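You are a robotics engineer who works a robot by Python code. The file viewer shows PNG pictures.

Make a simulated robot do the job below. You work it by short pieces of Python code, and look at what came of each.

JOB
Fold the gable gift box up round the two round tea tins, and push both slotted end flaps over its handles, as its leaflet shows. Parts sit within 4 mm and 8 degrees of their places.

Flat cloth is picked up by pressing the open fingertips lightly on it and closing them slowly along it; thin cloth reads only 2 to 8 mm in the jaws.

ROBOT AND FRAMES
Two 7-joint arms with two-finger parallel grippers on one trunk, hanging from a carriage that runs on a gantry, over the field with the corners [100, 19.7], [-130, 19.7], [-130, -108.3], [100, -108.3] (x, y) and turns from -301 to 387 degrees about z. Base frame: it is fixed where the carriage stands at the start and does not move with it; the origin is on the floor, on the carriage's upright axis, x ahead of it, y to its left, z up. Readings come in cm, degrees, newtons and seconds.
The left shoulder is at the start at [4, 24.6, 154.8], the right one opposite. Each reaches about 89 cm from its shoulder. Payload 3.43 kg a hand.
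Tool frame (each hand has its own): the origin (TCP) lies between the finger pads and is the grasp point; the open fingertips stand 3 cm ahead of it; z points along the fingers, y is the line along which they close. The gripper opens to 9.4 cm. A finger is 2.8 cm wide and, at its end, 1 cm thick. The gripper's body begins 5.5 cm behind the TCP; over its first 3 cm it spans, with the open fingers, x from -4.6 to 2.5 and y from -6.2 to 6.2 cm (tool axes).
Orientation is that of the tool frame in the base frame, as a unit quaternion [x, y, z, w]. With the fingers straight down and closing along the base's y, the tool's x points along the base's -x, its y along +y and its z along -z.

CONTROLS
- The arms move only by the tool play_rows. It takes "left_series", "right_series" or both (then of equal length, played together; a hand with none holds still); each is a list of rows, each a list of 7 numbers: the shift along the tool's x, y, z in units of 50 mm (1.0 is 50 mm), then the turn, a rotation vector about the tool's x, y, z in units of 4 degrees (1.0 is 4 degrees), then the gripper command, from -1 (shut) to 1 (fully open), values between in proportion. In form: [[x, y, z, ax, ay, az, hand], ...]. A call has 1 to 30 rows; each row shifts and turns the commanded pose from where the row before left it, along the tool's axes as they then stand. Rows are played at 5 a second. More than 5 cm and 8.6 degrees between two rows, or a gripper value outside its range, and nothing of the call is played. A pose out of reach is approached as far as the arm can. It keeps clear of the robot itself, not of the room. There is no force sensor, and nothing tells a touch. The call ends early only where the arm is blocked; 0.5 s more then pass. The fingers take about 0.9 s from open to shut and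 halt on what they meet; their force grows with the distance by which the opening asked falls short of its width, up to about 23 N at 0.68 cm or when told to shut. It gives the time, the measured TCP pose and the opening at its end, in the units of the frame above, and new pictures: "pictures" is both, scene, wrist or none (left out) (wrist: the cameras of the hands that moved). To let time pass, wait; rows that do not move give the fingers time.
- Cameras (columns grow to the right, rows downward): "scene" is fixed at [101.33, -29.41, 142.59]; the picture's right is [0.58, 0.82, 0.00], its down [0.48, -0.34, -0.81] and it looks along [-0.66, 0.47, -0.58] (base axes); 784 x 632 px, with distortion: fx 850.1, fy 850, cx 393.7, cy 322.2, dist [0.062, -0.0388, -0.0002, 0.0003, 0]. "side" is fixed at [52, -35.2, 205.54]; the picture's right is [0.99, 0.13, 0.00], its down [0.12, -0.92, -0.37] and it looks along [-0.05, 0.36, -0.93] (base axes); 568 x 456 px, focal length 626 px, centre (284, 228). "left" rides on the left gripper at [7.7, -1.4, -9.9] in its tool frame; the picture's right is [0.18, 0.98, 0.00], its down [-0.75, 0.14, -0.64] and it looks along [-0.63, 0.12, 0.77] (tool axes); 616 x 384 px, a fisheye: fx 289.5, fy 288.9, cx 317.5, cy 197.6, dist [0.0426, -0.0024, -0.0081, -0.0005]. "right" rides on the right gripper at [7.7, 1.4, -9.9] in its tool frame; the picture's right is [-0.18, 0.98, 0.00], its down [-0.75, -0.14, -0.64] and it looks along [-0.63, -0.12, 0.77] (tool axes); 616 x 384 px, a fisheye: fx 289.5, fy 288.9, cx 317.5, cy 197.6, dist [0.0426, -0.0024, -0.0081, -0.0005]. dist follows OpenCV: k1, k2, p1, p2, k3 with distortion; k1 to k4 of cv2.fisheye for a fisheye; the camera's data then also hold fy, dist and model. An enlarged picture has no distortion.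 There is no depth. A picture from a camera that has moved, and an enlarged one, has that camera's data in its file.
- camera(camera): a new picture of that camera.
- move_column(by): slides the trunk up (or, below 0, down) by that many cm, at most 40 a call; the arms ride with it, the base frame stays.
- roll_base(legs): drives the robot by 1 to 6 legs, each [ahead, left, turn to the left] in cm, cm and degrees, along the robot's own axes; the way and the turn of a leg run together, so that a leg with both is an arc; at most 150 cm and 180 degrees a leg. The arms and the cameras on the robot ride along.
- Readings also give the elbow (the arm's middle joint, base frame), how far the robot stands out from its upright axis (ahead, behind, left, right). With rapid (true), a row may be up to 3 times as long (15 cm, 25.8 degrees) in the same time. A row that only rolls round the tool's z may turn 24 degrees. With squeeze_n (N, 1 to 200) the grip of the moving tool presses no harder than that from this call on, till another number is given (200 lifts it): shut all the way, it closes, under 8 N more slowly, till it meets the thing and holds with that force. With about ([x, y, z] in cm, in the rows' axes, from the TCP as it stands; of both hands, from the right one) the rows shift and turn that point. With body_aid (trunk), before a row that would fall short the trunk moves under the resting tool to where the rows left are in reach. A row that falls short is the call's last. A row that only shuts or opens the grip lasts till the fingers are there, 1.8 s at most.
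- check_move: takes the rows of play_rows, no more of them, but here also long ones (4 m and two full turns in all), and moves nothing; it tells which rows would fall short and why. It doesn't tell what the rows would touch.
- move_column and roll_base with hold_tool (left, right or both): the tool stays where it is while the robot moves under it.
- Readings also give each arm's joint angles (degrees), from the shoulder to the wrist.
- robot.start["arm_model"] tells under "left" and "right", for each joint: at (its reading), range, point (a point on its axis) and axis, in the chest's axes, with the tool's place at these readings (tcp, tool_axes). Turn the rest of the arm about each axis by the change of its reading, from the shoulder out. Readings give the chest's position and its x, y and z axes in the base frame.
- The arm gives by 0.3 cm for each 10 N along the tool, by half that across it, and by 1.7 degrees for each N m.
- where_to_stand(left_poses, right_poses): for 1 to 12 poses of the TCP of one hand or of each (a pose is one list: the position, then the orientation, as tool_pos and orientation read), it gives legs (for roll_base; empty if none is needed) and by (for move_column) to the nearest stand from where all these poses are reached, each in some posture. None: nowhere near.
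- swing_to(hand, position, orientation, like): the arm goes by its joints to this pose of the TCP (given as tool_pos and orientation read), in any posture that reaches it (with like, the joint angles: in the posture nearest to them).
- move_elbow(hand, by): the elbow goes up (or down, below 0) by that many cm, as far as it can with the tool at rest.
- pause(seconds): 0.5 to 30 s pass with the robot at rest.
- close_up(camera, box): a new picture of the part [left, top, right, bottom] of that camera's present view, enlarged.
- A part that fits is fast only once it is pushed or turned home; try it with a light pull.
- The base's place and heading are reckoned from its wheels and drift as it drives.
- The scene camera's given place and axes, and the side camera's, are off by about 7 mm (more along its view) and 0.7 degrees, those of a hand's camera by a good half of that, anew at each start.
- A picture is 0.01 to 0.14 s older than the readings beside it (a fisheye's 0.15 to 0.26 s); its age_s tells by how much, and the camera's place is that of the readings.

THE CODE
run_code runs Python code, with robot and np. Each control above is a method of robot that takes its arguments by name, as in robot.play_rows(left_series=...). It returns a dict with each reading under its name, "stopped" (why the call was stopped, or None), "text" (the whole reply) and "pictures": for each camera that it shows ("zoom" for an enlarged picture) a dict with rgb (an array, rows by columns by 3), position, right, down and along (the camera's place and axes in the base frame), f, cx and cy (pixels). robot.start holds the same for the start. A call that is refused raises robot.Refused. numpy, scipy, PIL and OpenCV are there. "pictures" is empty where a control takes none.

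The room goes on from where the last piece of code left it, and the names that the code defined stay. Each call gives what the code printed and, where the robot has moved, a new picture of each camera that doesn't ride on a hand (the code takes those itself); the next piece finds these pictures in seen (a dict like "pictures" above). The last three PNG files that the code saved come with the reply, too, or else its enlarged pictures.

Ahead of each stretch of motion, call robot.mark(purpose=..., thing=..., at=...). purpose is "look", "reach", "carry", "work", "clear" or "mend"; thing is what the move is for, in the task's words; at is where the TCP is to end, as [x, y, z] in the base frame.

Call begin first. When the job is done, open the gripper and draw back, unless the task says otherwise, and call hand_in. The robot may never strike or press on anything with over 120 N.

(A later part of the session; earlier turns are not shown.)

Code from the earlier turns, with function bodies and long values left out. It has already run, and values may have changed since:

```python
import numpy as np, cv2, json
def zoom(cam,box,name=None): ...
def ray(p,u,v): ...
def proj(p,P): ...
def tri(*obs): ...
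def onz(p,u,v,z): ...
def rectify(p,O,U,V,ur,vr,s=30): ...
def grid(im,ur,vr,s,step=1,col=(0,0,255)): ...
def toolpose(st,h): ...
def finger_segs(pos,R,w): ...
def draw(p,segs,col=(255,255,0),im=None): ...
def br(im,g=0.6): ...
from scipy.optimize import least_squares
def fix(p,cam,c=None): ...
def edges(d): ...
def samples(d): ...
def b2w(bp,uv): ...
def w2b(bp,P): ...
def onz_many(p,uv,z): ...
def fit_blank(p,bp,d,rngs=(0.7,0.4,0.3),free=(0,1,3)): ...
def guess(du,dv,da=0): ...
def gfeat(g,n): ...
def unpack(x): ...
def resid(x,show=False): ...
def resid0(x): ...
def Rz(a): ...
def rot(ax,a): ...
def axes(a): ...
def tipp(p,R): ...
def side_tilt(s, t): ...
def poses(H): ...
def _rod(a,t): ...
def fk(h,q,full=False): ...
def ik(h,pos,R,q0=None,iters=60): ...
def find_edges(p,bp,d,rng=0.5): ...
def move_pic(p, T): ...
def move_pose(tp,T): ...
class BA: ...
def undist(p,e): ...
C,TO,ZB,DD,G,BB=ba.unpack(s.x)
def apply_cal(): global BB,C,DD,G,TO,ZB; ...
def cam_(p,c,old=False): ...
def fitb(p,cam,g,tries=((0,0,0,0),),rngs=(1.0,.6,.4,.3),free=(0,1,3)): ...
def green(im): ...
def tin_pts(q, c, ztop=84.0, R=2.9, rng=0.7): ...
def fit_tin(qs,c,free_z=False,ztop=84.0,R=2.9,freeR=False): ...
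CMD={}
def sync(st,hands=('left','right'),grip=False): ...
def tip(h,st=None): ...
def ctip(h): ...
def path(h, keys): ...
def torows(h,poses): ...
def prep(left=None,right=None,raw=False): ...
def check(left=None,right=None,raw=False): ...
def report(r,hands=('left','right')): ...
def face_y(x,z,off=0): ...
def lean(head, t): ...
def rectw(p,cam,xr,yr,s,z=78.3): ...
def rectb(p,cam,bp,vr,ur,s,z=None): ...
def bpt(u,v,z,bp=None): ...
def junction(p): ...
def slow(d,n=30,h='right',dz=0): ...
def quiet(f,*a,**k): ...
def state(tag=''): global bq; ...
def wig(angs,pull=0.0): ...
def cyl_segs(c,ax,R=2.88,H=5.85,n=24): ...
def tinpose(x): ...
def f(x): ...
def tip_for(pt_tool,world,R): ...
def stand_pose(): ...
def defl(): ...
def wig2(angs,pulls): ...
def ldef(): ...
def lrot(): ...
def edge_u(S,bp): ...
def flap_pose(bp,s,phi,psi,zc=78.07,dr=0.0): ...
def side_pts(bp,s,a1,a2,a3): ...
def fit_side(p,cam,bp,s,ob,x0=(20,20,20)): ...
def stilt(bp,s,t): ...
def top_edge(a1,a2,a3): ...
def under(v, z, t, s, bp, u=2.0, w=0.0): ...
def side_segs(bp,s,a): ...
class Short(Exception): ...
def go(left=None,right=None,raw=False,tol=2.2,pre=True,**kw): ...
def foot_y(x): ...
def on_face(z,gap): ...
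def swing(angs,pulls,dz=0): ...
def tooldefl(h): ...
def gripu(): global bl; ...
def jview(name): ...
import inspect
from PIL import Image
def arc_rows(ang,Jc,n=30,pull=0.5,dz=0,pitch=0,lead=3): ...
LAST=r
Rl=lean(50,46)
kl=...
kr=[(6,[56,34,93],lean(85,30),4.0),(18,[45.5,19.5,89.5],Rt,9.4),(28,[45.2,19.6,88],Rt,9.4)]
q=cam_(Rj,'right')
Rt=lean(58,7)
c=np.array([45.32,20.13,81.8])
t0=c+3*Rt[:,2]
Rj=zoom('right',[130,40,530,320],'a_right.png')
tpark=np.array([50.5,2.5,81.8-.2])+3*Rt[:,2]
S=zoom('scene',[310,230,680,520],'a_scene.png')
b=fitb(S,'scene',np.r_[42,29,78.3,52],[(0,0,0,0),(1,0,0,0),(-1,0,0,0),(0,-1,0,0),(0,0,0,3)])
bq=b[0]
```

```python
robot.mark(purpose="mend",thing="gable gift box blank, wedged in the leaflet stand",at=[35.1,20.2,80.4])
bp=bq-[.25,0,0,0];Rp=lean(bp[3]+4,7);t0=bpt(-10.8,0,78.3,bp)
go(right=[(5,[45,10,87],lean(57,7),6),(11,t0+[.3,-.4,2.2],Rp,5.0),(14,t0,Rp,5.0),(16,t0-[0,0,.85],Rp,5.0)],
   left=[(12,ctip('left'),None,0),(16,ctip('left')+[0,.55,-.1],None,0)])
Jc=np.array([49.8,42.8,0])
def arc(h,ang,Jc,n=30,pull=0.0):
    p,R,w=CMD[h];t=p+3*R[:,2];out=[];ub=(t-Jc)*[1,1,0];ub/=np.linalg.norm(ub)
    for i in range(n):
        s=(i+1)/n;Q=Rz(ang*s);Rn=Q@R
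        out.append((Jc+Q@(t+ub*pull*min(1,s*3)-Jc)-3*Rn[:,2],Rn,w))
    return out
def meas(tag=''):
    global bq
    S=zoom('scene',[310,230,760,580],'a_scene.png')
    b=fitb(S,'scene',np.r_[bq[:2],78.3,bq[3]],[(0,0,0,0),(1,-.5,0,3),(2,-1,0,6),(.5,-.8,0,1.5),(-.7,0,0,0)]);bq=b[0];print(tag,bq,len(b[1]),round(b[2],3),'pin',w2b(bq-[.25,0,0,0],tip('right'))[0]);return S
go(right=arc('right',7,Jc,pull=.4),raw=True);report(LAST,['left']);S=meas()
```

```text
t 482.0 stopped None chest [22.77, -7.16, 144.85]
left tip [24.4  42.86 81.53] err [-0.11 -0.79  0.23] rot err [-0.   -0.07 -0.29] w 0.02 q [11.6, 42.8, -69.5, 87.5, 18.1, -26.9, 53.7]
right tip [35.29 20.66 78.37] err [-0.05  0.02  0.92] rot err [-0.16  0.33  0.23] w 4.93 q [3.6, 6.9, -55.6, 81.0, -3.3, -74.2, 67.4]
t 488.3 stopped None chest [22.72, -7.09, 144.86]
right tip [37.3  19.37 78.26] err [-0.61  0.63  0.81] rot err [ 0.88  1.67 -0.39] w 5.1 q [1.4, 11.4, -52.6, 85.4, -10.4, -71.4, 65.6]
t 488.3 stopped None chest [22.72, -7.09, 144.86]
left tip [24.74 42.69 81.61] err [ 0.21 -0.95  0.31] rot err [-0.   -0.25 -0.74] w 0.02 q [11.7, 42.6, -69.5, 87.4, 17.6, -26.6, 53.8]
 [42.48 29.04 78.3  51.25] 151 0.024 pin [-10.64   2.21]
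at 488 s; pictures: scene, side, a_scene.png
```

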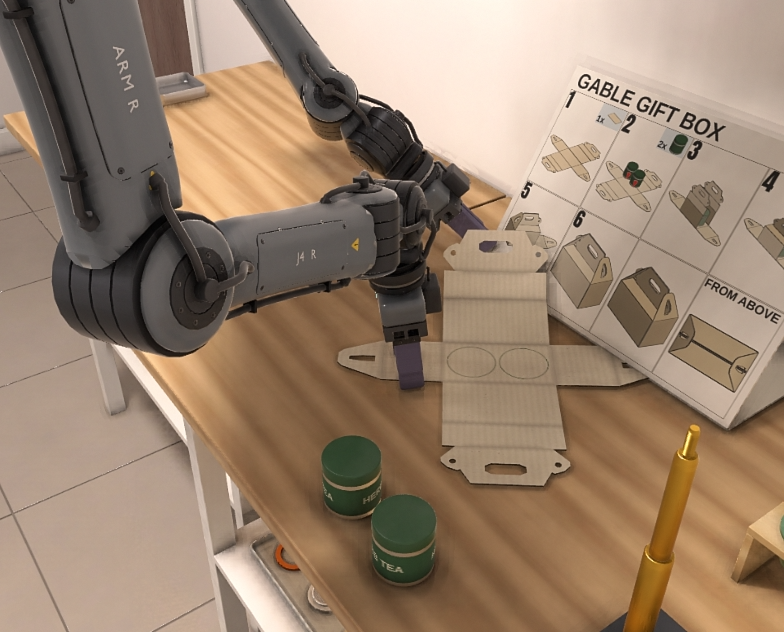

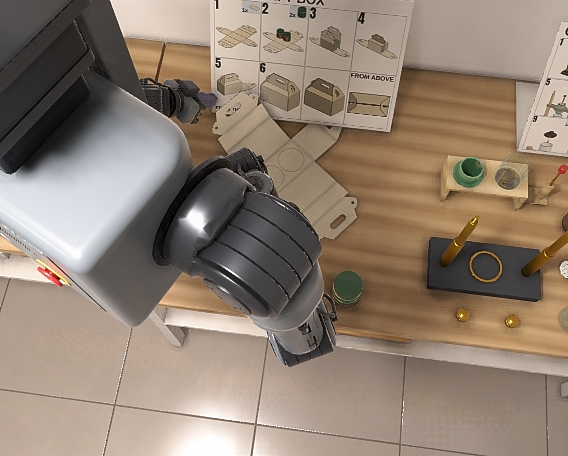

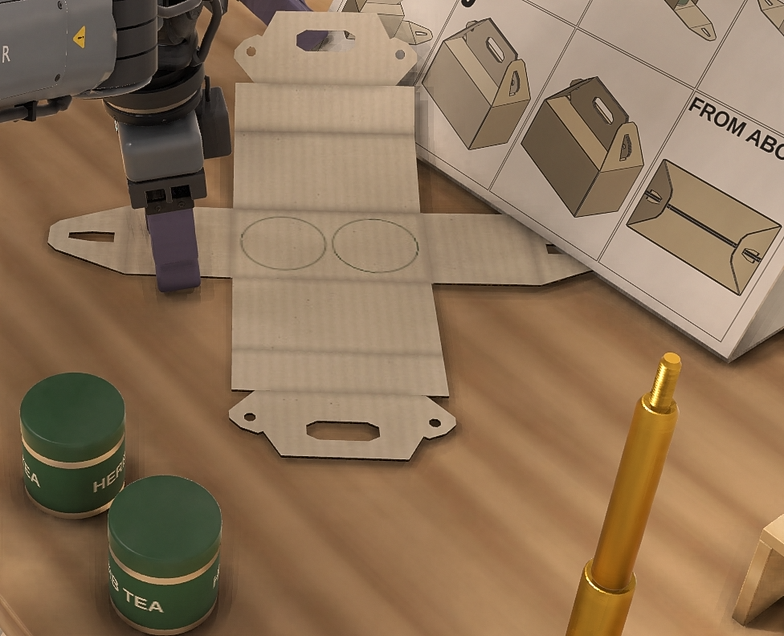

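```python
robot.mark(purpose="mend",thing="gable gift box blank, wedged in the leaflet stand",at=[36.5,19.8,80.85])
sync(LAST,['right'])
bp=bq-[.25,0,0,0];Rp=lean(bp[3],0);t0=bpt(-11.5,0,77.85,bp)
go(right=[(2,tip('right')+[0,0,.9],None,6.5),(6,t0+[0,0,1.2],Rp,9.4),(7,t0+[0,0,1.2],Rp,9.4),(10,t0,Rp,9.4),(16,t0+1.5*axes(bp[3])[1],Rp,9.4)],
   left=[(12,ctip('left'),None,0),(16,ctip('left')+[0,.15,0],None,0)])
def push_step(d_t=1.1,d_r=0.0,ff=0.0,n=30,dyaw=0):
    t=tip('right');p,R=toolpose(LAST,'right');hd=np.degrees(np.arctan2(-CMD['right'][1][1,0],-CMD['right'][1][0,0]))
    U_,V_=axes(hd);tg=t+V_*(d_t+ff)-U_*d_r;tg[2]=ctip('right')[2];c0=ctip('right');R0=CMD['right'][1]
    mid=tg-V_*ff;out=[]
    for i in range(n):
        s=(i+1)/n;Rn=Rz(dyaw*s)@R0;out.append((c0+(mid-c0)*min(1,(i+1)/4)+V_*ff*s-3*Rn[:,2],Rn,CMD['right'][2]))
    quiet(go,right=out,raw=True,tol=2.6)
    e=ctip('right')-tip('right');print('t',LAST['time'],'moved t,r',round((tip('right')-t)@V_,2),round(-(tip('right')-t)@U_,2),'defl t,r,z',round(e@V_,2),round(-e@U_,2),round(e[2],2),'z',tip('right')[2].round(2),'w',LAST['right_gripper_width'],'L',tip('left'),(ctip('left')-tip('left')))
push_step(1.0,0.1,0.3,dyaw=.7);S=meas()
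Rj=zoom('right',[130,40,530,320],'a_right.png')
```

```text
t 491.7 stopped None chest [22.7, -7.07, 144.85]
left tip [24.71 42.68 81.6 ] err [ 0.17 -1.1   0.3 ] rot err [-0.15 -0.43 -0.84] w 0.02 q [11.7, 42.7, -69.5, 87.4, 17.4, -26.4, 53.9]
right tip [35.97 19.39 78.19] err [-0.21  0.2   0.34] rot err [0.88 0.55 0.7 ] w 9.39 q [-1.0, 4.4, -44.3, 81.5, -11.0, -76.5, 66.0]
t 497.9 moved t,r 1.07 0.1 defl t,r,z 0.23 0.0 -0.17 z 78.02 w 9.39 L [24.73 42.68 81.6 ] [-0.23  1.12 -0.3 ]
 [42.81 28.78 78.3  51.52] 106 0.062 pin [-11.56   1.76]
at 500 s; pictures: scene, side, a_scene.png, a_right.png
```

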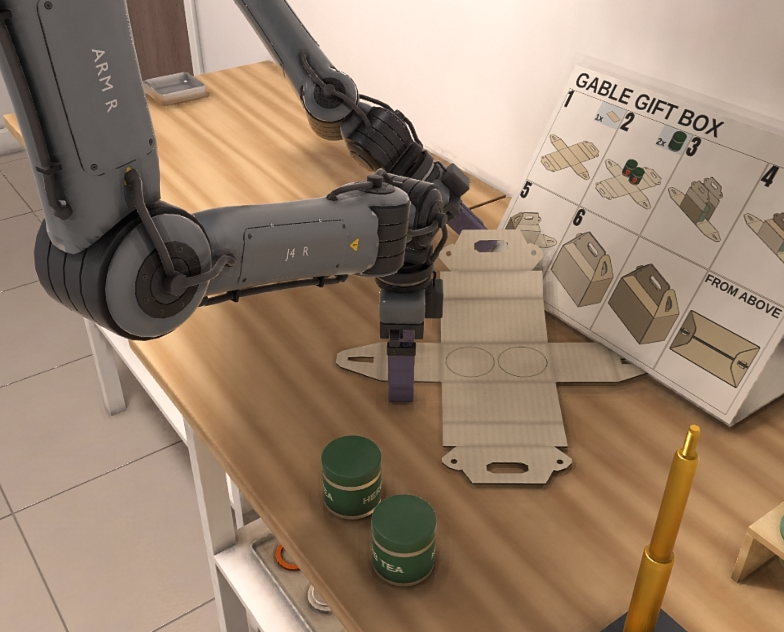

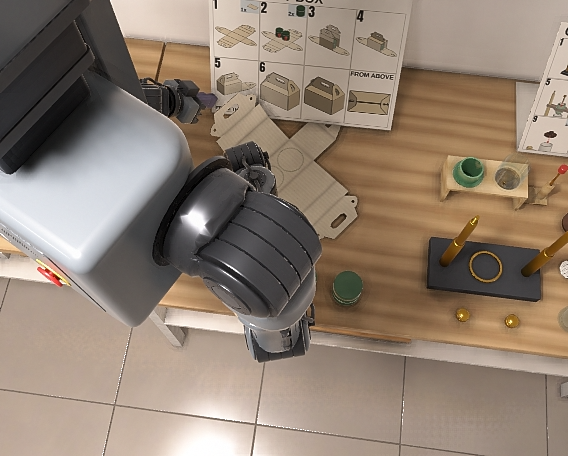

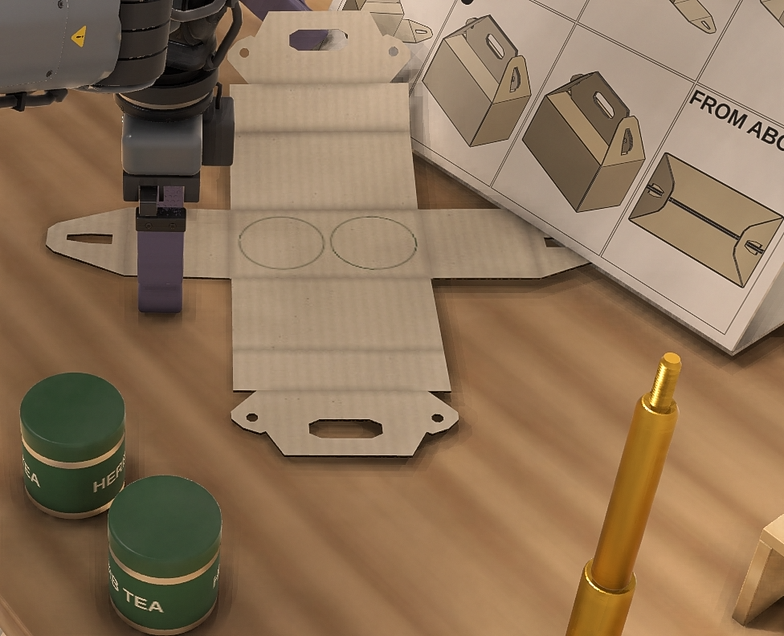

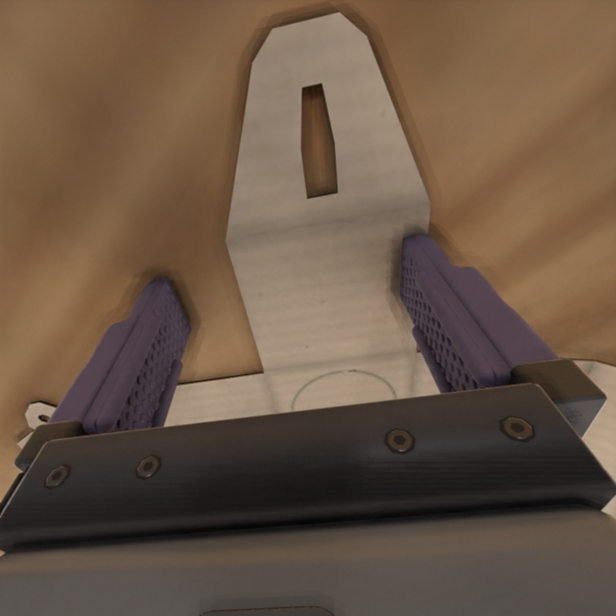

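```python
p,R=toolpose(LAST,'right');t=tip('right')
for s in(1,-1):
    for e in (1.2,-1.2): print(s,e,t+s*4.7*R[:,1]+e*R[:,0])
print(CMD['right'][1].round(3),R.round(3),ctip('right'))
Z=zoom('scene',[560,320,680,410],'a_jam.png')
Z=zoom('scene',[330,320,450,410],'a_fing.png')
print(robot.camera(camera='left')['text'])
qs=cam_(seen['scene'],'scene');print(onz(qs,724,421,78.1))
```

```text
1 1.2 [32.27 20.52 78.09]
1 -1.2 [33.72 22.44 78.1 ]
-1 1.2 [39.76 14.84 77.94]
-1 -1.2 [41.21 16.76 77.96]
[[-0.62 -0.79 -0.  ]
 [-0.79  0.62 -0.  ]
 [ 0.    0.   -1.  ]] [[-0.6  -0.8  -0.01]
 [-0.8   0.6   0.01]
 [-0.01  0.01 -1.  ]] [36.92 18.49 77.85]
taken
[65.06 42.9  78.1 ]
at 504 s; pictures: a_jam.png, a_fing.png
```

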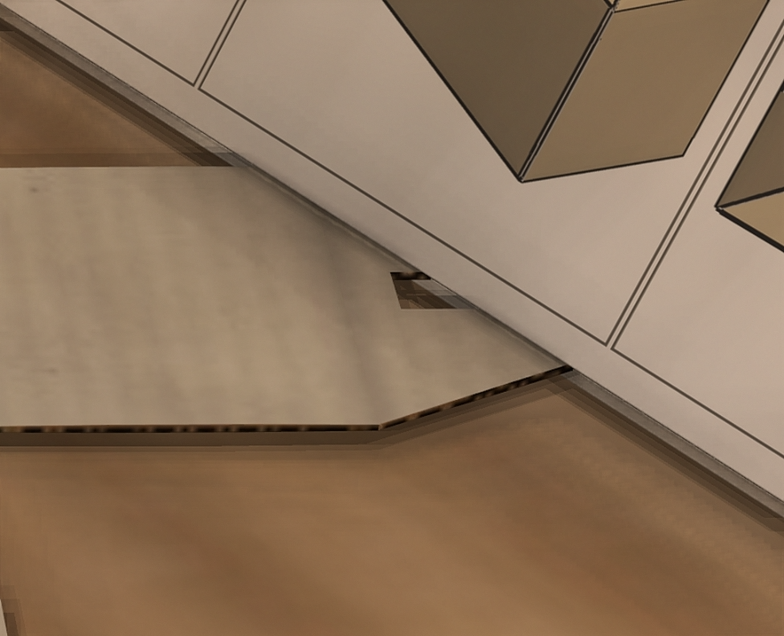

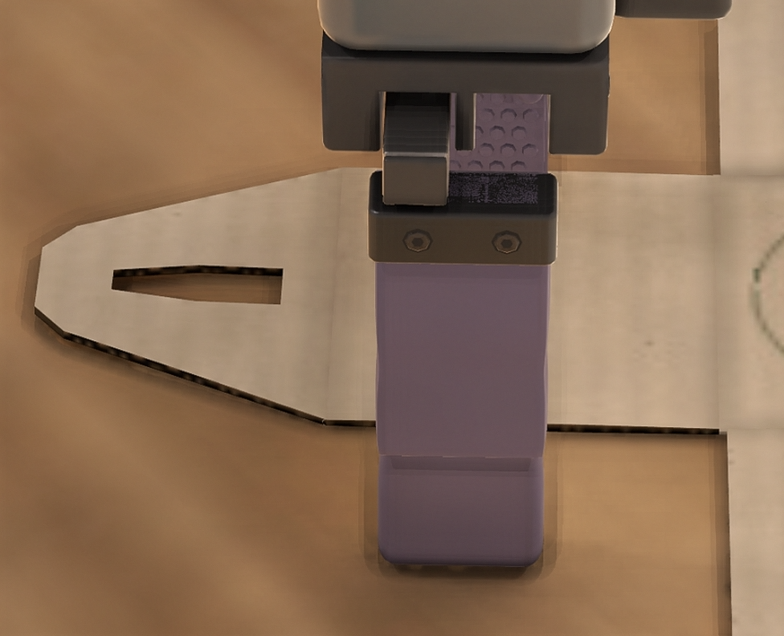

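```python
robot.mark(purpose="mend",thing="gable gift box blank, wedged in the leaflet stand",at=[36.5,19.3,80.8])
sync(LAST,['right'])
bp=bq-[.25,0,0,0];U_,V_=axes(bp[3]);Rp=stilt(bp,1,3.5)
if Rp[:,2]@V_<0: Rp=stilt(bp,1,-3.5)
yl=Rp[:,1]*np.sign(-Rp[:,1]@V_);print('left finger dz',(4.7*yl)[2])
def fpos(v,z): return bpt(-11.6,v,z,bp)-4.7*yl
go(right=[(2,tip('right')+[0,0,.8],None,9.4),(6,fpos(-4.7,78.8),Rp,9.4),(9,fpos(-4.7,77.6),Rp,9.4),(10,fpos(-4.7,77.6),Rp,9.4),(20,fpos(-3.0,77.6),Rp,9.4)])
def fing():
    p,R=toolpose(LAST,'right');t=tip('right');return t+4.7*R[:,1],t-4.7*R[:,1]
print(fing(),w2b(bp,fing()[0]))
push_step(1.0,0.1,0.2,dyaw=.4);print(fing());S=meas();print(w2b(bq-[.25,0,0,0],fing()[0]))
```

```text
left finger dz -0.2869281358138273
t 508.1 stopped None chest [22.72, -7.1, 144.85]
right tip [36.5  18.63 78.42] err [-0.09 -0.08  0.54] rot err [1.08 1.32 0.02] w 9.39 q [-0.7, 4.7, -45.3, 81.9, -9.5, -79.3, 66.0]
(array([32.83, 21.55, 78.27]), array([40.18, 15.71, 78.57])) [[-11.72  -3.12]]
t 514.2 moved t,r 0.87 0.19 defl t,r,z 0.33 -0.09 -0.4 z 78.29 w 9.39 L [24.8  42.66 81.59] [-0.3   1.14 -0.29]
(array([33.38, 20.85, 78.14]), array([40.75, 15.03, 78.45]))
 [42.53 28.53 78.3  53.58] 93 0.043 pin [-11.62   2.09]
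[[-11.47  -2.6 ]]
at 514 s; pictures: scene, side, a_scene.png
```

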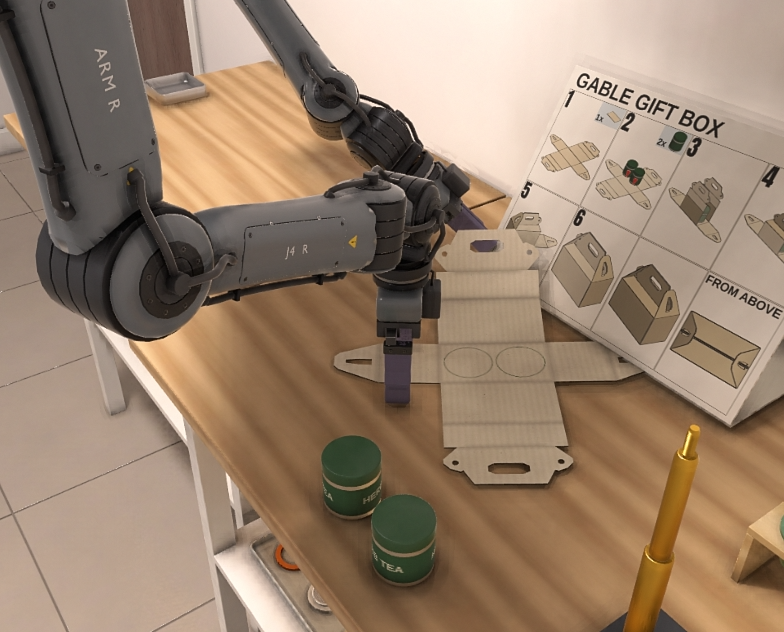

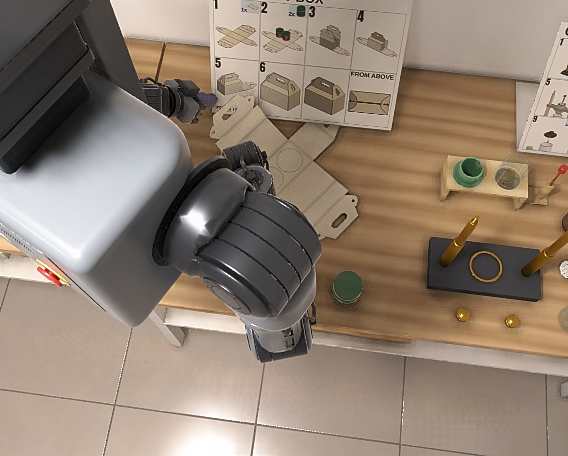

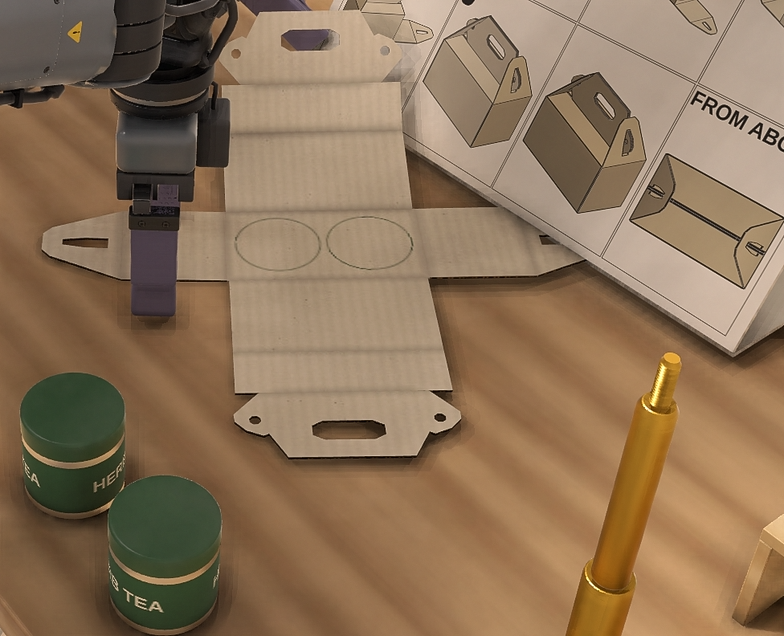

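```python
robot.mark(purpose="mend",thing="gable gift box blank, wedged in the leaflet stand",at=[36,18.5,79.6])
sync(LAST,['right'])
bp=bq-[.25,0,0,0];U_,V_=axes(bp[3]);Rp=stilt(bp,1,3.0)
if Rp[:,2]@V_<0: Rp=stilt(bp,1,-3.0)
t0=bpt(-11.3,-2.2,78.15,bp)
go(right=[(2,tip('right')+[0,0,.7],None,7),(7,t0+[0,0,.7],Rp,0.3),(9,t0,Rp,0.3),(13,t0-[0,0,1.45],Rp,0.3),(19,t0-[0,0,1.45]+1.25*V_-.35*U_,Rp,0.3)])
def pin_step(vt,vr=0.0,n=30):
    U_,V_=axes(bq[3]);t=tip('right');p,R,w=CMD['right'];c0=p+3*R[:,2];out=[]
    for i in range(n):
        s=(i+1)/n;Rn=Rz(np.degrees(vt/27)*s)@R;out.append((c0+(V_*vt-U_*vr)*s-3*Rn[:,2],Rn,w))
    quiet(go,right=out,raw=True,tol=3.0)
    e=ctip('right')-tip('right');print('t',LAST['time'],'moved t,r',round((tip('right')-t)@V_,2),round(-(tip('right')-t)@U_,2),'defl t,r,z',round(e@V_,2),round(-e@U_,2),round(e[2],2),'z',tip('right')[2].round(2),'L',tip('left'),(ctip('left')-tip('left')))
S=meas()
pin_step(.9,.1);S=meas()
pin_step(.9,.1);S=meas()
```

```text
t 516.9 stopped stopped in row 11 (right hand): the arm was blocked; the commanded pose is now the measured one chest [22.52, -7.11, 144.79]
right tip [34.78 19.98 78.51] err [-0.01  0.44  1.78] rot err [-3.4  -3.83 -1.13] w 0.12 q [4.8, 0.5, -51.5, 74.9, -5.9, -84.7, 67.3]
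time: 516.9
left_tool_pos: [23.2, 41.16, 83.69]
left_orientation: [-0.383, 0.836, 0.159, 0.36]
left_gripper_width: 0.02
left_joint angles: [11.5, 43.1, -69.4, 88.1, 17.6, -26.3, 53.7]
left_elbow: [-13.09, 23.05, 118.77]
right_tool_pos: [34.46, 20.25, 81.48]
right_orientation: [-0.441, 0.895, -0.065, 0.028]
right_gripper_width: 0.12
right_joint angles: [4.8, 0.5, -51.5, 74.9, -5.9, -84.7, 67.3]
right_elbow: [46.7, -9.52, 111.04]
right joints allow a turn about the tool's z of: [110.0, -360.0]
trunk travel left (down, up): [-68.3, 9.8]
robot x, y, heading: [22.91, -7.36, 63.1]
stands out: [46.3, 9.4, 53.6, 31.8]
chest position: [22.52, -7.11, 144.79]
chest axes: [[0.4545, 0.8908, -0.0008], [-0.8908, 0.4545, -0.0006], [-0.0001, 0.001, 1.0]]
stopped in row 11 (right hand): the arm was blocked; the commanded pose is now the measured one
time: 516.9
left_tool_pos: [23.2, 41.16, 83.69]
left_orientation: [-0.383, 0.836, 0.159, 0.36]
left_gripper_width: 0.02
left_joint angles: [11.5, 43.1, -69.4, 88.1, 17.6, -26.3, 53.7]
left_elbow: [-13.09, 23.05, 118.77]
right_tool_pos: [34.46, 20.25, 81.48]
right_orientation: [-0.441, 0.895, -0.065, 0.028]
right_gripper_width: 0.12
right_joint angles: [4.8, 0.5, -51.5, 74.9, -5.9, -84.7, 67.3]
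right_elbow: [46.7, -9.52, 111.04]
right joints allow a turn about the tool's z of: [110.0, -360.0]
trunk travel left (down, up): [-68.3, 9.8]
robot x, y, heading: [22.91, -7.36, 63.1]
stands out: [46.3, 9.4, 53.6, 31.8]
chest position: [22.52, -7.11, 144.79]
chest axes: [[0.4545, 0.8908, -0.0008], [-0.8908, 0.4545, -0.0006], [-0.0001, 0.001, 1.0]]
stopped in row 11 (right hand): the arm was blocked; the commanded pose is now the measured one
Traceback (most recent call last):
  File "code96", line 7, in <module>
    go(right=[(2,tip('right')+[0,0,.7],None,7),(7,t0+[0,0,.7],Rp,0.3),(9,t0,Rp,0.3),(13,t0-[0,0,1.45],Rp,0.3),(19,t0-[0,0,1.45]+1.25*V_-.35*U_,Rp,0.3)])
    ~~^^^^^^^^^^^^^^^^^^^^^^^^^^^^^^^^^^^^^^^^^^^^^^^^^^^^^^^^^^^^^^^^^^^^^^^^^^^^^^^^^^^^^^^^^^^^^^^^^^^^^^^^^^^^^^^^^^^^^^^^^^^^^^^^^^^^^^^^^^^^^^^^^^
  File "code66", line 12, in go
    print(r['text']);raise Short(str(bad))
                     ^^^^^^^^^^^^^^^^^^^^^
Short: []
at 517 s; pictures: scene, side
```

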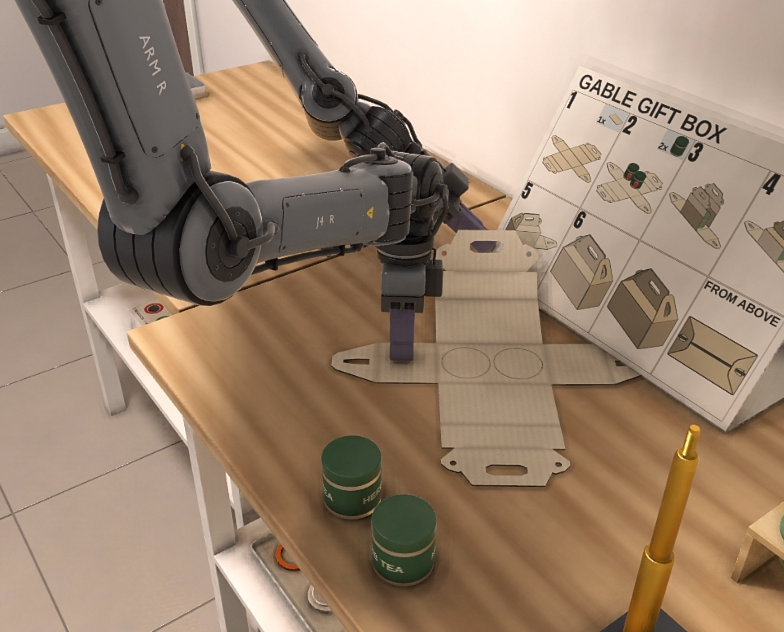

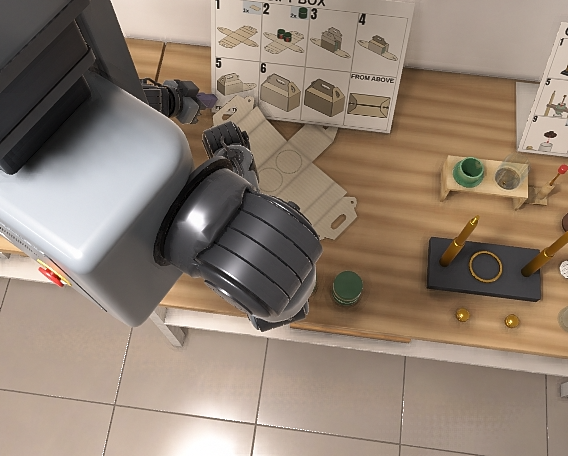

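```python
sync(LAST)
S=zoom('scene',[310,230,760,580],'a_scene.png')
b=fitb(S,'scene',np.r_[bq[:2],78.3,bq[3]],[(0,0,0,0),(1,-.5,0,3),(-.7,0,0,0)]);bq=b[0];print(bq,len(b[1]),b[2])
Z=zoom('scene',[560,320,680,410],'a_jam.png')
q=cam_(Z,'scene')
Image.fromarray(grid(rectify(q,[0,0,78.45],[1,0,0],[0,1,0],(42,58),(35,46),60),(42,58),(35,46),60)).save('a_rect.png')
print(tip('left'),tip('right'))
```

```text
[42.12 28.62 78.3  53.14] 160 0.03636833413429175
[24.64 42.78 81.62] [34.78 19.98 78.51]
at 521 s; pictures: a_scene.png, a_jam.png, a_rect.png
```

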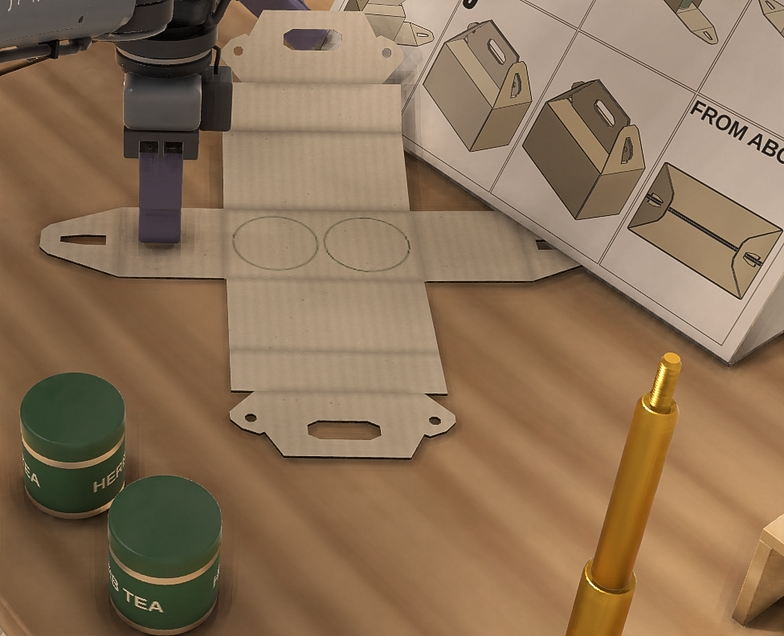

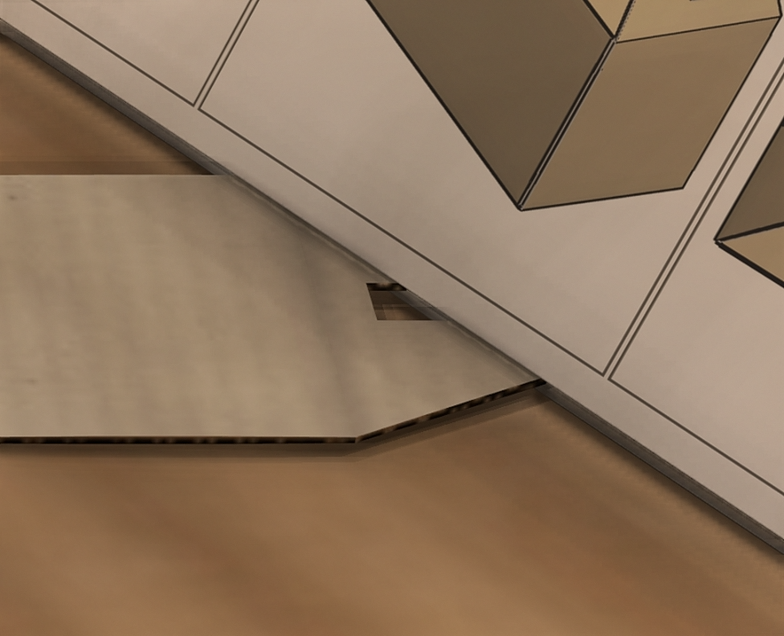

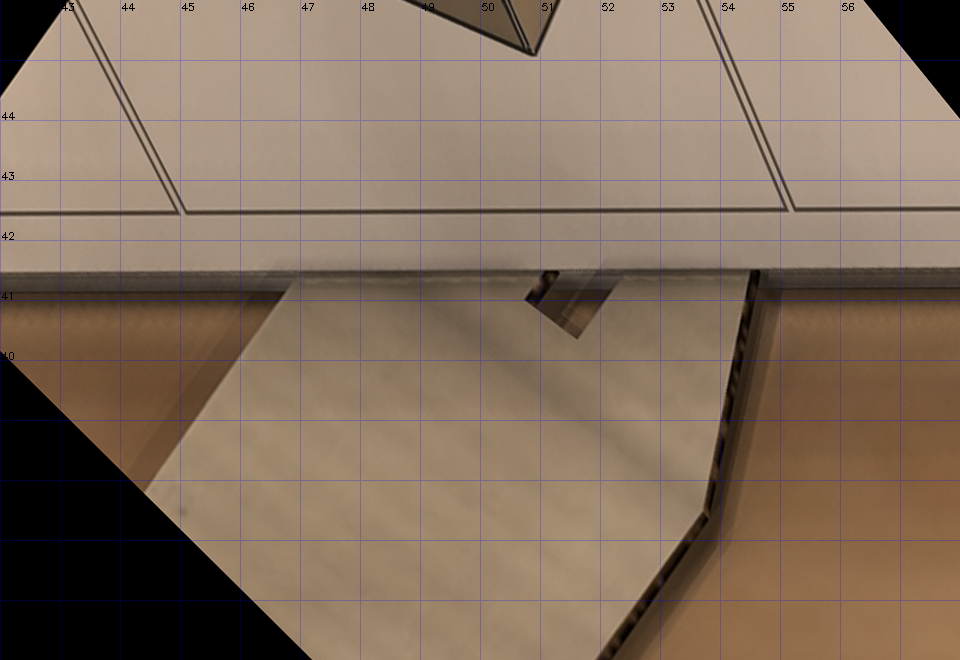

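```python
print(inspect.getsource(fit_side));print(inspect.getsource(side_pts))
def flap_pt(bp,s,ang,u,r):
    # r: distance along the flap from the wall crease
    v=3.87;z=0
    for L,a in zip((7.3,3.65,99),np.radians(ang)):
        d=min(r,L);v+=d*np.cos(a);z+=d*np.sin(a);r-=d
        if r<=0:break
    return bpt(u,s*v,78.15+z,bp)
q=cam_(S,'scene')
obs=[((-5.52,13.23),(238,51)),((5.52,13.23),(384,53)),((-3.75,16.46),(259,10)),((3.75,16.46),(363,11)),((-6.72,10.95),(223,84)),((6.72,10.95),(401,83)),((0,14.26),(311,39)),((-6.72,7.3),(224,131)),((6.72,7.3),(405,131))]
f=lambda a:np.concatenate([np.ravel(proj(q,flap_pt(bq,-1,a,*k)))[:2]-px for k,px in obs])
s_=least_squares(f,[17,59,58]);angL=s_.x;print(angL,s_.fun.round(1))
print('hole',flap_pt(bq,-1,angL,0,14.26))
def hook_pose(bp,Hc,t,w,depth,tu=0):
    # finger A (inner) through the hole centre Hc by depth; returns fingertip-centre and R
    U_,V_=axes(bp[3]);R=rot(V_,tu)@stilt(bp,-1,t);yo=R[:,1]*np.sign(-R[:,1]@V_)
    return Hc+depth*R[:,2]+(w/2+.5)*yo,R
bp=bq-[.25,0,0,0];Hc=flap_pt(bp,-1,angL,0,14.26)
th,Rh=hook_pose(bp,Hc,35,3.0,-2.5);print(th,Rh[:,2])
Rr=lean(118,44)
kl=[(4,[21.5,39,86],lean(50,40),1),(12,[22,34,94],lean(52,12),3),(20,th+[-.5,0,1.5],Rh,3.0),(23,th,Rh,3.0)]
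kr=[(4,tip('right')+[1,0,5],None,0),(14,[48,33,86],lean(100,30),0),(20,[48.7,41.3,82.2],Rr,0),(23,[48.5,42.7,81.6],Rr,0)]
check(left=kl,right=kr)
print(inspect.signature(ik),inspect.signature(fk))
```

```text
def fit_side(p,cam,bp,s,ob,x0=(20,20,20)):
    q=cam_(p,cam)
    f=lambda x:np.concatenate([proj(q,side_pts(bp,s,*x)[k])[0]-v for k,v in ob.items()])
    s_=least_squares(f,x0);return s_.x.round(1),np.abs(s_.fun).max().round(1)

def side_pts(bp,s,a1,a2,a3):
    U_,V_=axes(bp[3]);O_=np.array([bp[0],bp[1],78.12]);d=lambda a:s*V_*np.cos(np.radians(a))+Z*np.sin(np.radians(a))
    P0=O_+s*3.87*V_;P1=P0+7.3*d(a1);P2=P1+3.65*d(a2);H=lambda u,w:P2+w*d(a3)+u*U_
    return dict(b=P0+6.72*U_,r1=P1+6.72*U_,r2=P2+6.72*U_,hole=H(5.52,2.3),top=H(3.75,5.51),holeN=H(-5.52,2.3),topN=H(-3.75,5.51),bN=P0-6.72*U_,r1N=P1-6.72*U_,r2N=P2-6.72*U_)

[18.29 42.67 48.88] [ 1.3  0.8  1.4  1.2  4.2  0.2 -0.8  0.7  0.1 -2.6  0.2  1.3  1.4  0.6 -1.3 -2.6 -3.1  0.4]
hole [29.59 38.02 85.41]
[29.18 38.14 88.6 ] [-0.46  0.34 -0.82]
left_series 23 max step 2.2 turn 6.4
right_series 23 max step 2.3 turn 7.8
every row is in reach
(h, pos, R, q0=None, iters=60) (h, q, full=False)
at 524 s; pictures: scene, side
```

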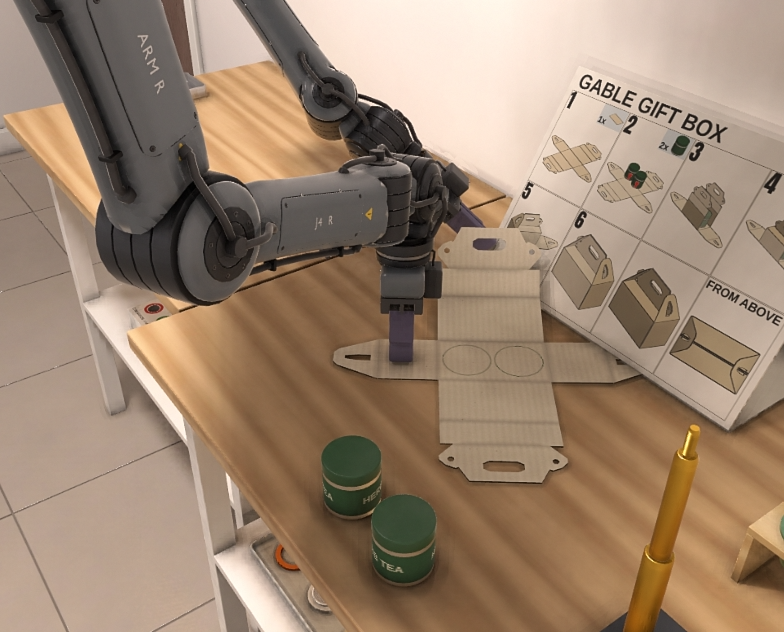

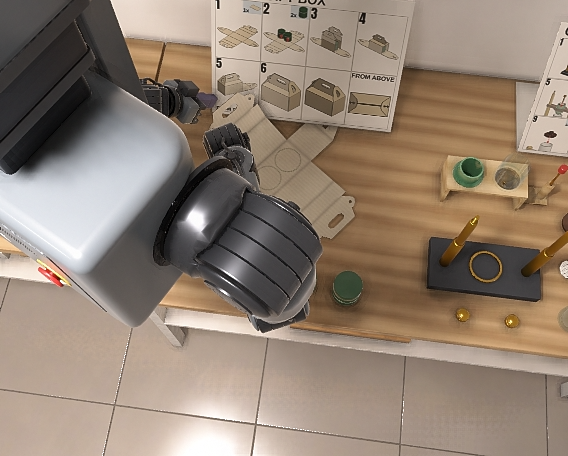

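```python
robot.mark(purpose="mend",thing="left handle of the wedged blank (left hand), leaflet stand (right hand)",at=(th-3*Rh[:,2]).round(1).tolist())
kl=[(5,[21.5,39,86],lean(50,40),1),(13,[22,34,94],lean(52,12),3),(21,th+[-.5,-.3,1.8],Rh,3.0),(25,th,Rh,3.0)]
kr=[(4,tip('right')+[1,0,5],None,0),(14,[48,33,86],lean(100,30),0),(20,[48.7,41.0,82.2],Rr,0),(25,[48.5,42.8,81.6],Rr,0)]
go(left=kl,right=kr)
Lj=zoom('left',[170,70,470,290],'a_left.png');print(LAST['time'])
S=zoom('scene',[420,190,600,335],'a_scene.png')
```

```text
t 529.5 stopped None chest [22.76, -7.13, 144.9]
left tip [29.25 38.55 88.67] err [0.07 0.4  0.06] rot err [0.42 0.06 0.27] w 2.99 q [70.6, -6.7, -129.7, 62.3, -81.8, -15.1, 161.0]
right tip [48.84 42.78 81.68] err [ 0.33 -0.04  0.06] rot err [ 0.68 -0.13  0.05] w 0.0 q [28.1, 11.3, -48.4, 50.1, -28.2, -10.1, 17.5]
529.5
at 530 s; pictures: scene, side, a_left.png, a_scene.png
```

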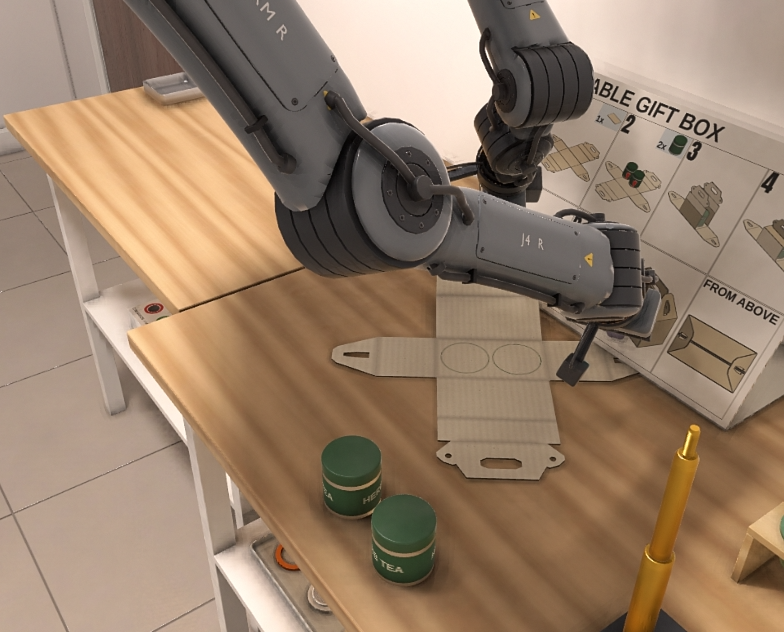

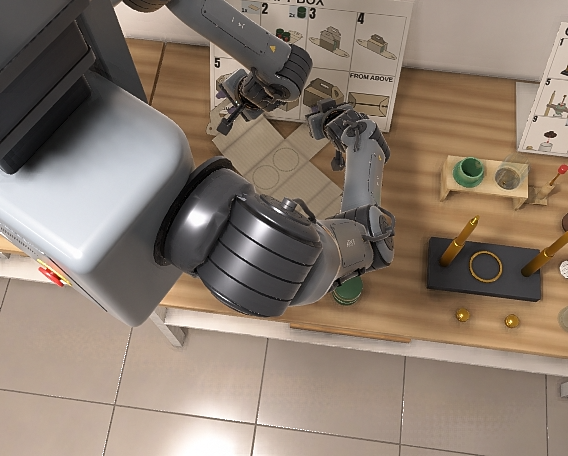

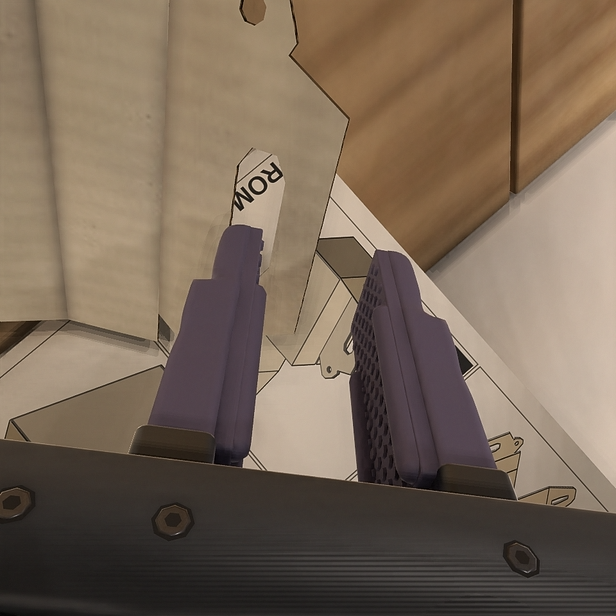

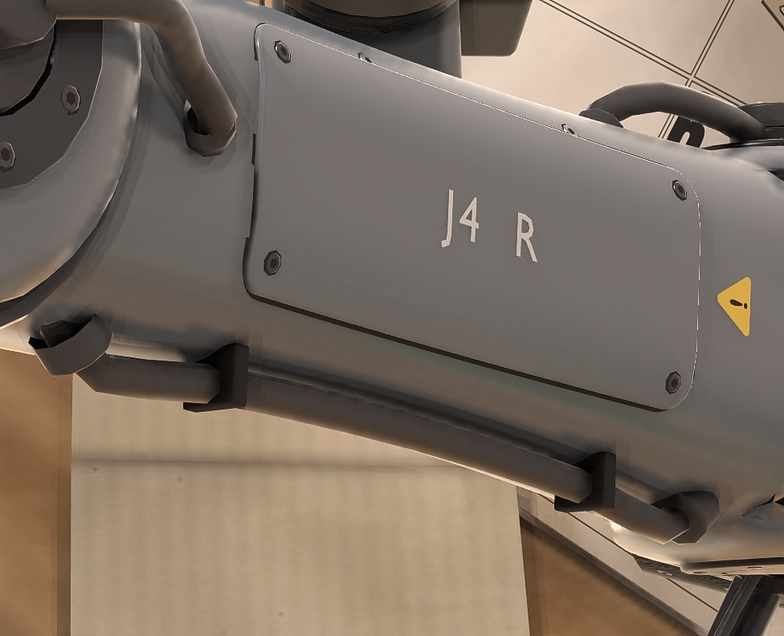

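```python
b=fitb(seen['scene'],'scene',np.r_[41.7,29,78.3,52],[(0,0,0,0),(.5,0,0,1),(-.5,0,0,0)]);bq=b[0];print(bq,len(b[1]),b[2])
q=cam_(Lj,'left')
obs=[((-3.75,16.46),(349,119)),((-5.52,13.25),(253,10)),((3.75,16.46),(293,365)),((6.72,10.95),(157,341)),((6.72,7.3),(70,320)),((-2.16,14.26),(262,150))]
def f(a):
    bp=np.r_[a[3:5],78.3,a[5]]
    return np.r_[np.concatenate([np.ravel(proj(q,flap_pt(bp,-1,a[:3],*k)))[:2]-px for k,px in obs]),(a[3:5]-bq[:2]+[.25,0])*3,(a[5]-bq[3])*2]
s_=least_squares(f,np.r_[angL,bq[0]-.25,bq[1],bq[3]]);a=s_.x;print(a,s_.fun.round(1))
bl=np.r_[a[3:5],78.3,a[5]];angL=a[:3];Hc=flap_pt(bl,-1,angL,0,14.26);print(Hc)
p,R=toolpose(LAST,'left');t=tip('left')
for nm,k in(('centre',(0,14.26)),('inner',(0,13.46)),('outer',(0,15.06)),('top',(0,16.46)),('near',(-2.16,14.26)),('far',(2.16,14.26))):
    print(nm,R.T@(flap_pt(bl,-1,angL,*k)-t))
print([ (j['range']) for j in robot.start['arm_model']['left']['joints']] if 'joints' in robot.start['arm_model']['left'] else robot.start['arm_model']['left'])
```

```text
[41.43 28.85 78.3  52.35] 156 0.03598303465682928
[23.9  44.19 66.54 40.83 28.56 51.94] [-0.   6.2  0.1 -8.2 -5.2 -9.   2.4  4.   0.8  0.8  1.9  6.6 -1.1 -0.9 -0.8]
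[29.43 37.48 86.69]
centre [ 0.76 -1.78  1.16]
inner [ 0.78 -2.47  1.58]
outer [ 0.75 -1.1   0.75]
top [0.73 0.1  0.02]
near [ 2.92 -1.73  1.19]
far [-1.4  -1.83  1.14]
{'at': [9.3, 6.95, 21.1, 93.35, 11.99, -104.84, -33.56], 'range': [[-66.0, 170.0], [-23.0, 147.0], [-147.0, 147.0], [2.0, 144.0], [-84.0, 84.0], [-115.0, 115.0], [-172.0, 172.0]], 'point': [[4.0, 17.32, 0.0], [4.0, 24.62, 0.0], [5.63, 25.85, -9.95], [12.29, 29.83, -32.58], [38.51, 40.18, -28.51], [44.8, 44.35, -26.51], [44.8, 44.35, -32.01]], 'axis': [[0.0, -1.0, 0.0], [0.9869, 0.0, 0.1616], [-0.1604, -0.121, 0.9796], [0.3736, -0.9261, -0.0532], [-0.2135, -0.1416, 0.9666], [0.5529, -0.8332, 0.0], [0.0, 0.0, 1.0]], 'slides': [False, False, False, False, False, False, False], 'tcp': [44.81, 44.35, -45.51], 'tool_axes': [[-1.0, -0.0001, 0.0], [-0.0001, 1.0, 0.0], [0.0, 0.0, -1.0]]}
at 530 s; pictures: none, as the robot has not moved
```

```python
Lj=zoom('left',[210,40,410,240])
Image.fromarray(Lj['rgb']).resize((1232,1232),Image.LANCZOS).save('a_left.png')
q=cam_(Lj,'left')
from PIL import ImageDraw
im=Image.fromarray(Lj['rgb']).resize((1232,1232),Image.LANCZOS);d=ImageDraw.Draw(im)
for k in [(-3.75,16.46),(3.75,16.46),(-5.52,13.25),(5.52,13.25),(-2.16,14.26),(2.16,14.26),(0,13.46),(0,15.06),(6.72,10.95),(-6.72,10.95),(6.72,7.3),(-4.75,14.45)]:
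    x,y=np.ravel(proj(q,flap_pt(bl,-1,angL,*k)))[:2]*2;d.ellipse([x-4,y-4,x+4,y+4],outline=(255,0,0))
im.save('a_left.png');print(type(DD),DD if not hasattr(DD,'shape') else DD.shape)
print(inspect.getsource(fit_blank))
```

```text
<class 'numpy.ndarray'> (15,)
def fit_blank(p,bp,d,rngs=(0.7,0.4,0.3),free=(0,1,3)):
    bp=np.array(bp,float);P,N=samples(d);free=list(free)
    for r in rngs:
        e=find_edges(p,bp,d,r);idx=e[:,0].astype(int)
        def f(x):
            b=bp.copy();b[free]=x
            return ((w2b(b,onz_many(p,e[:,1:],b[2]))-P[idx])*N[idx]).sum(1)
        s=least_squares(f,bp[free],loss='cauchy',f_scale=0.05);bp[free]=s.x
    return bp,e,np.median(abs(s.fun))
at 533 s; pictures: a_left.png
```

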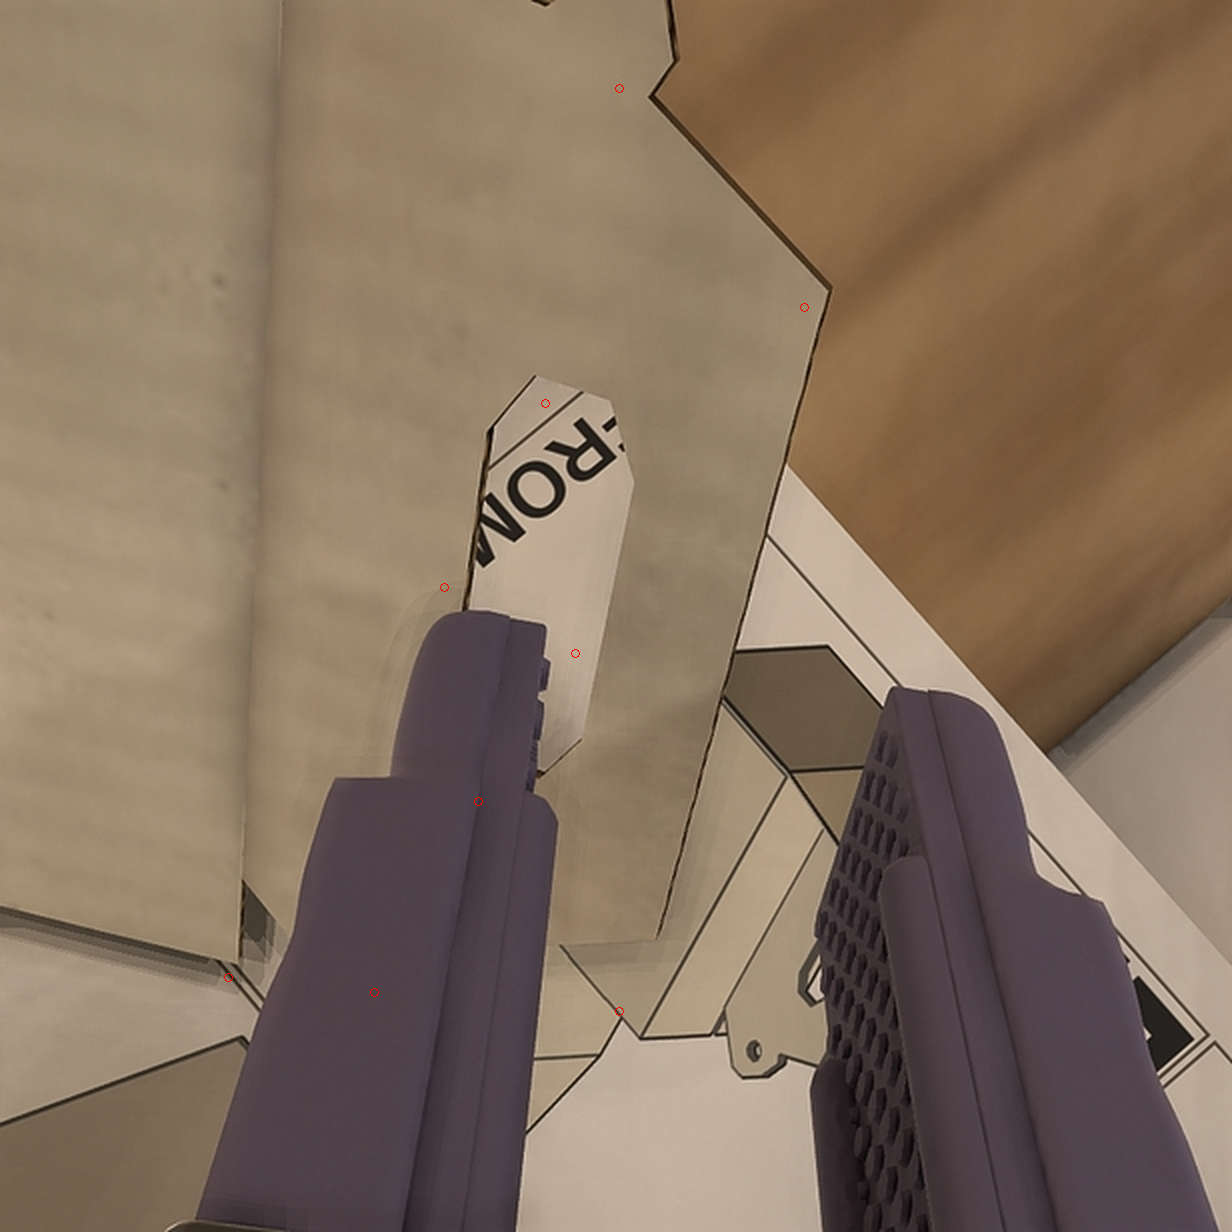

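```python
def pnp_handle(q,obs,x0,s=-1):
    # x: hole centre (3), heading, pitch(about v), angle
    def pts(x,K):
        U_,V_=axes(x[3]);W=s*V_*np.cos(np.radians(x[5]))+np.array([0,0,1])*np.sin(np.radians(x[5]));Q=rot(V_,x[4])
        return np.array([x[:3]+Q@(u*U_+(w-3.31)*W) for u,w in K])
    K=[k for k,_ in obs];px=np.array([p for _,p in obs],float)
    f=lambda x:np.r_[np.ravel(np.array([np.ravel(proj(q,P))[:2] for P in pts(x,K)])-px),x[4]*1.0,(x[3]-x0[3])*.5]
    s_=least_squares(f,x0);return s_.x,s_.fun,pts
obs=[((-3.75,5.51),(829,289)),((3.75,5.51),(657,938)),((-4.75,3.5),(653,96)),((-2.16,3.31),(573,388)),((6.72,0),(239,963)),((-1.6,4.11),(633,483)),((1.6,4.11),(582,739)),((-1.6,2.51),(488,431))]
obs=[(k,np.array(p)/2) for k,p in obs]
x,res,pts=pnp_handle(q,obs,np.r_[Hc,52,0,50]);print(x,res.round(1))
p,R=toolpose(LAST,'left');t=tip('left')
for nm,k in(('centre',(0,3.31)),('inner',(0,2.51)),('outer',(0,4.11)),('top',(0,5.51)),('near',(-2.16,3.31)),('far',(2.16,3.31))):
    print(nm,R.T@(pts(x,[k])[0]-t))
# finger A tip corners as the camera sees them
for px in((432,622),(546,624),(890,688),(985,705)):
    o,dv=ray(q,px[0]/2,px[1]/2) if isinstance(ray(q,1,1),tuple) else (np.array(q['position']),ray(q,px[0]/2,px[1]/2))
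    o=R.T@(o-t);dv=R.T@np.ravel(dv);print(px,o+dv*((1.3-o[0])/dv[0]))
```

```text
[28.86 38.26 85.81 52.59 -0.32 53.61] [ 1.4  1.5  0.8  0.3 -4.2  2.8  0.1  1.6 -1.2 -0.4  2.6 -5.1 -0.1  3.8  0.9 -4.7 -0.3  0.3]
centre [ 0.48 -1.54  2.41]
inner [ 0.49 -2.3   2.66]
outer [ 0.47 -0.78  2.16]
top [0.44 0.55 1.72]
near [ 2.64 -1.5   2.41]
far [-1.68 -1.58  2.41]
(432, 622) [ 1.3  -2.43 -0.15]
(546, 624) [ 1.3  -1.43  0.19]
(890, 688) [1.3  1.82 0.14]
(985, 705) [1.3  2.75 0.14]
at 533 s; pictures: none, as the robot has not moved
```

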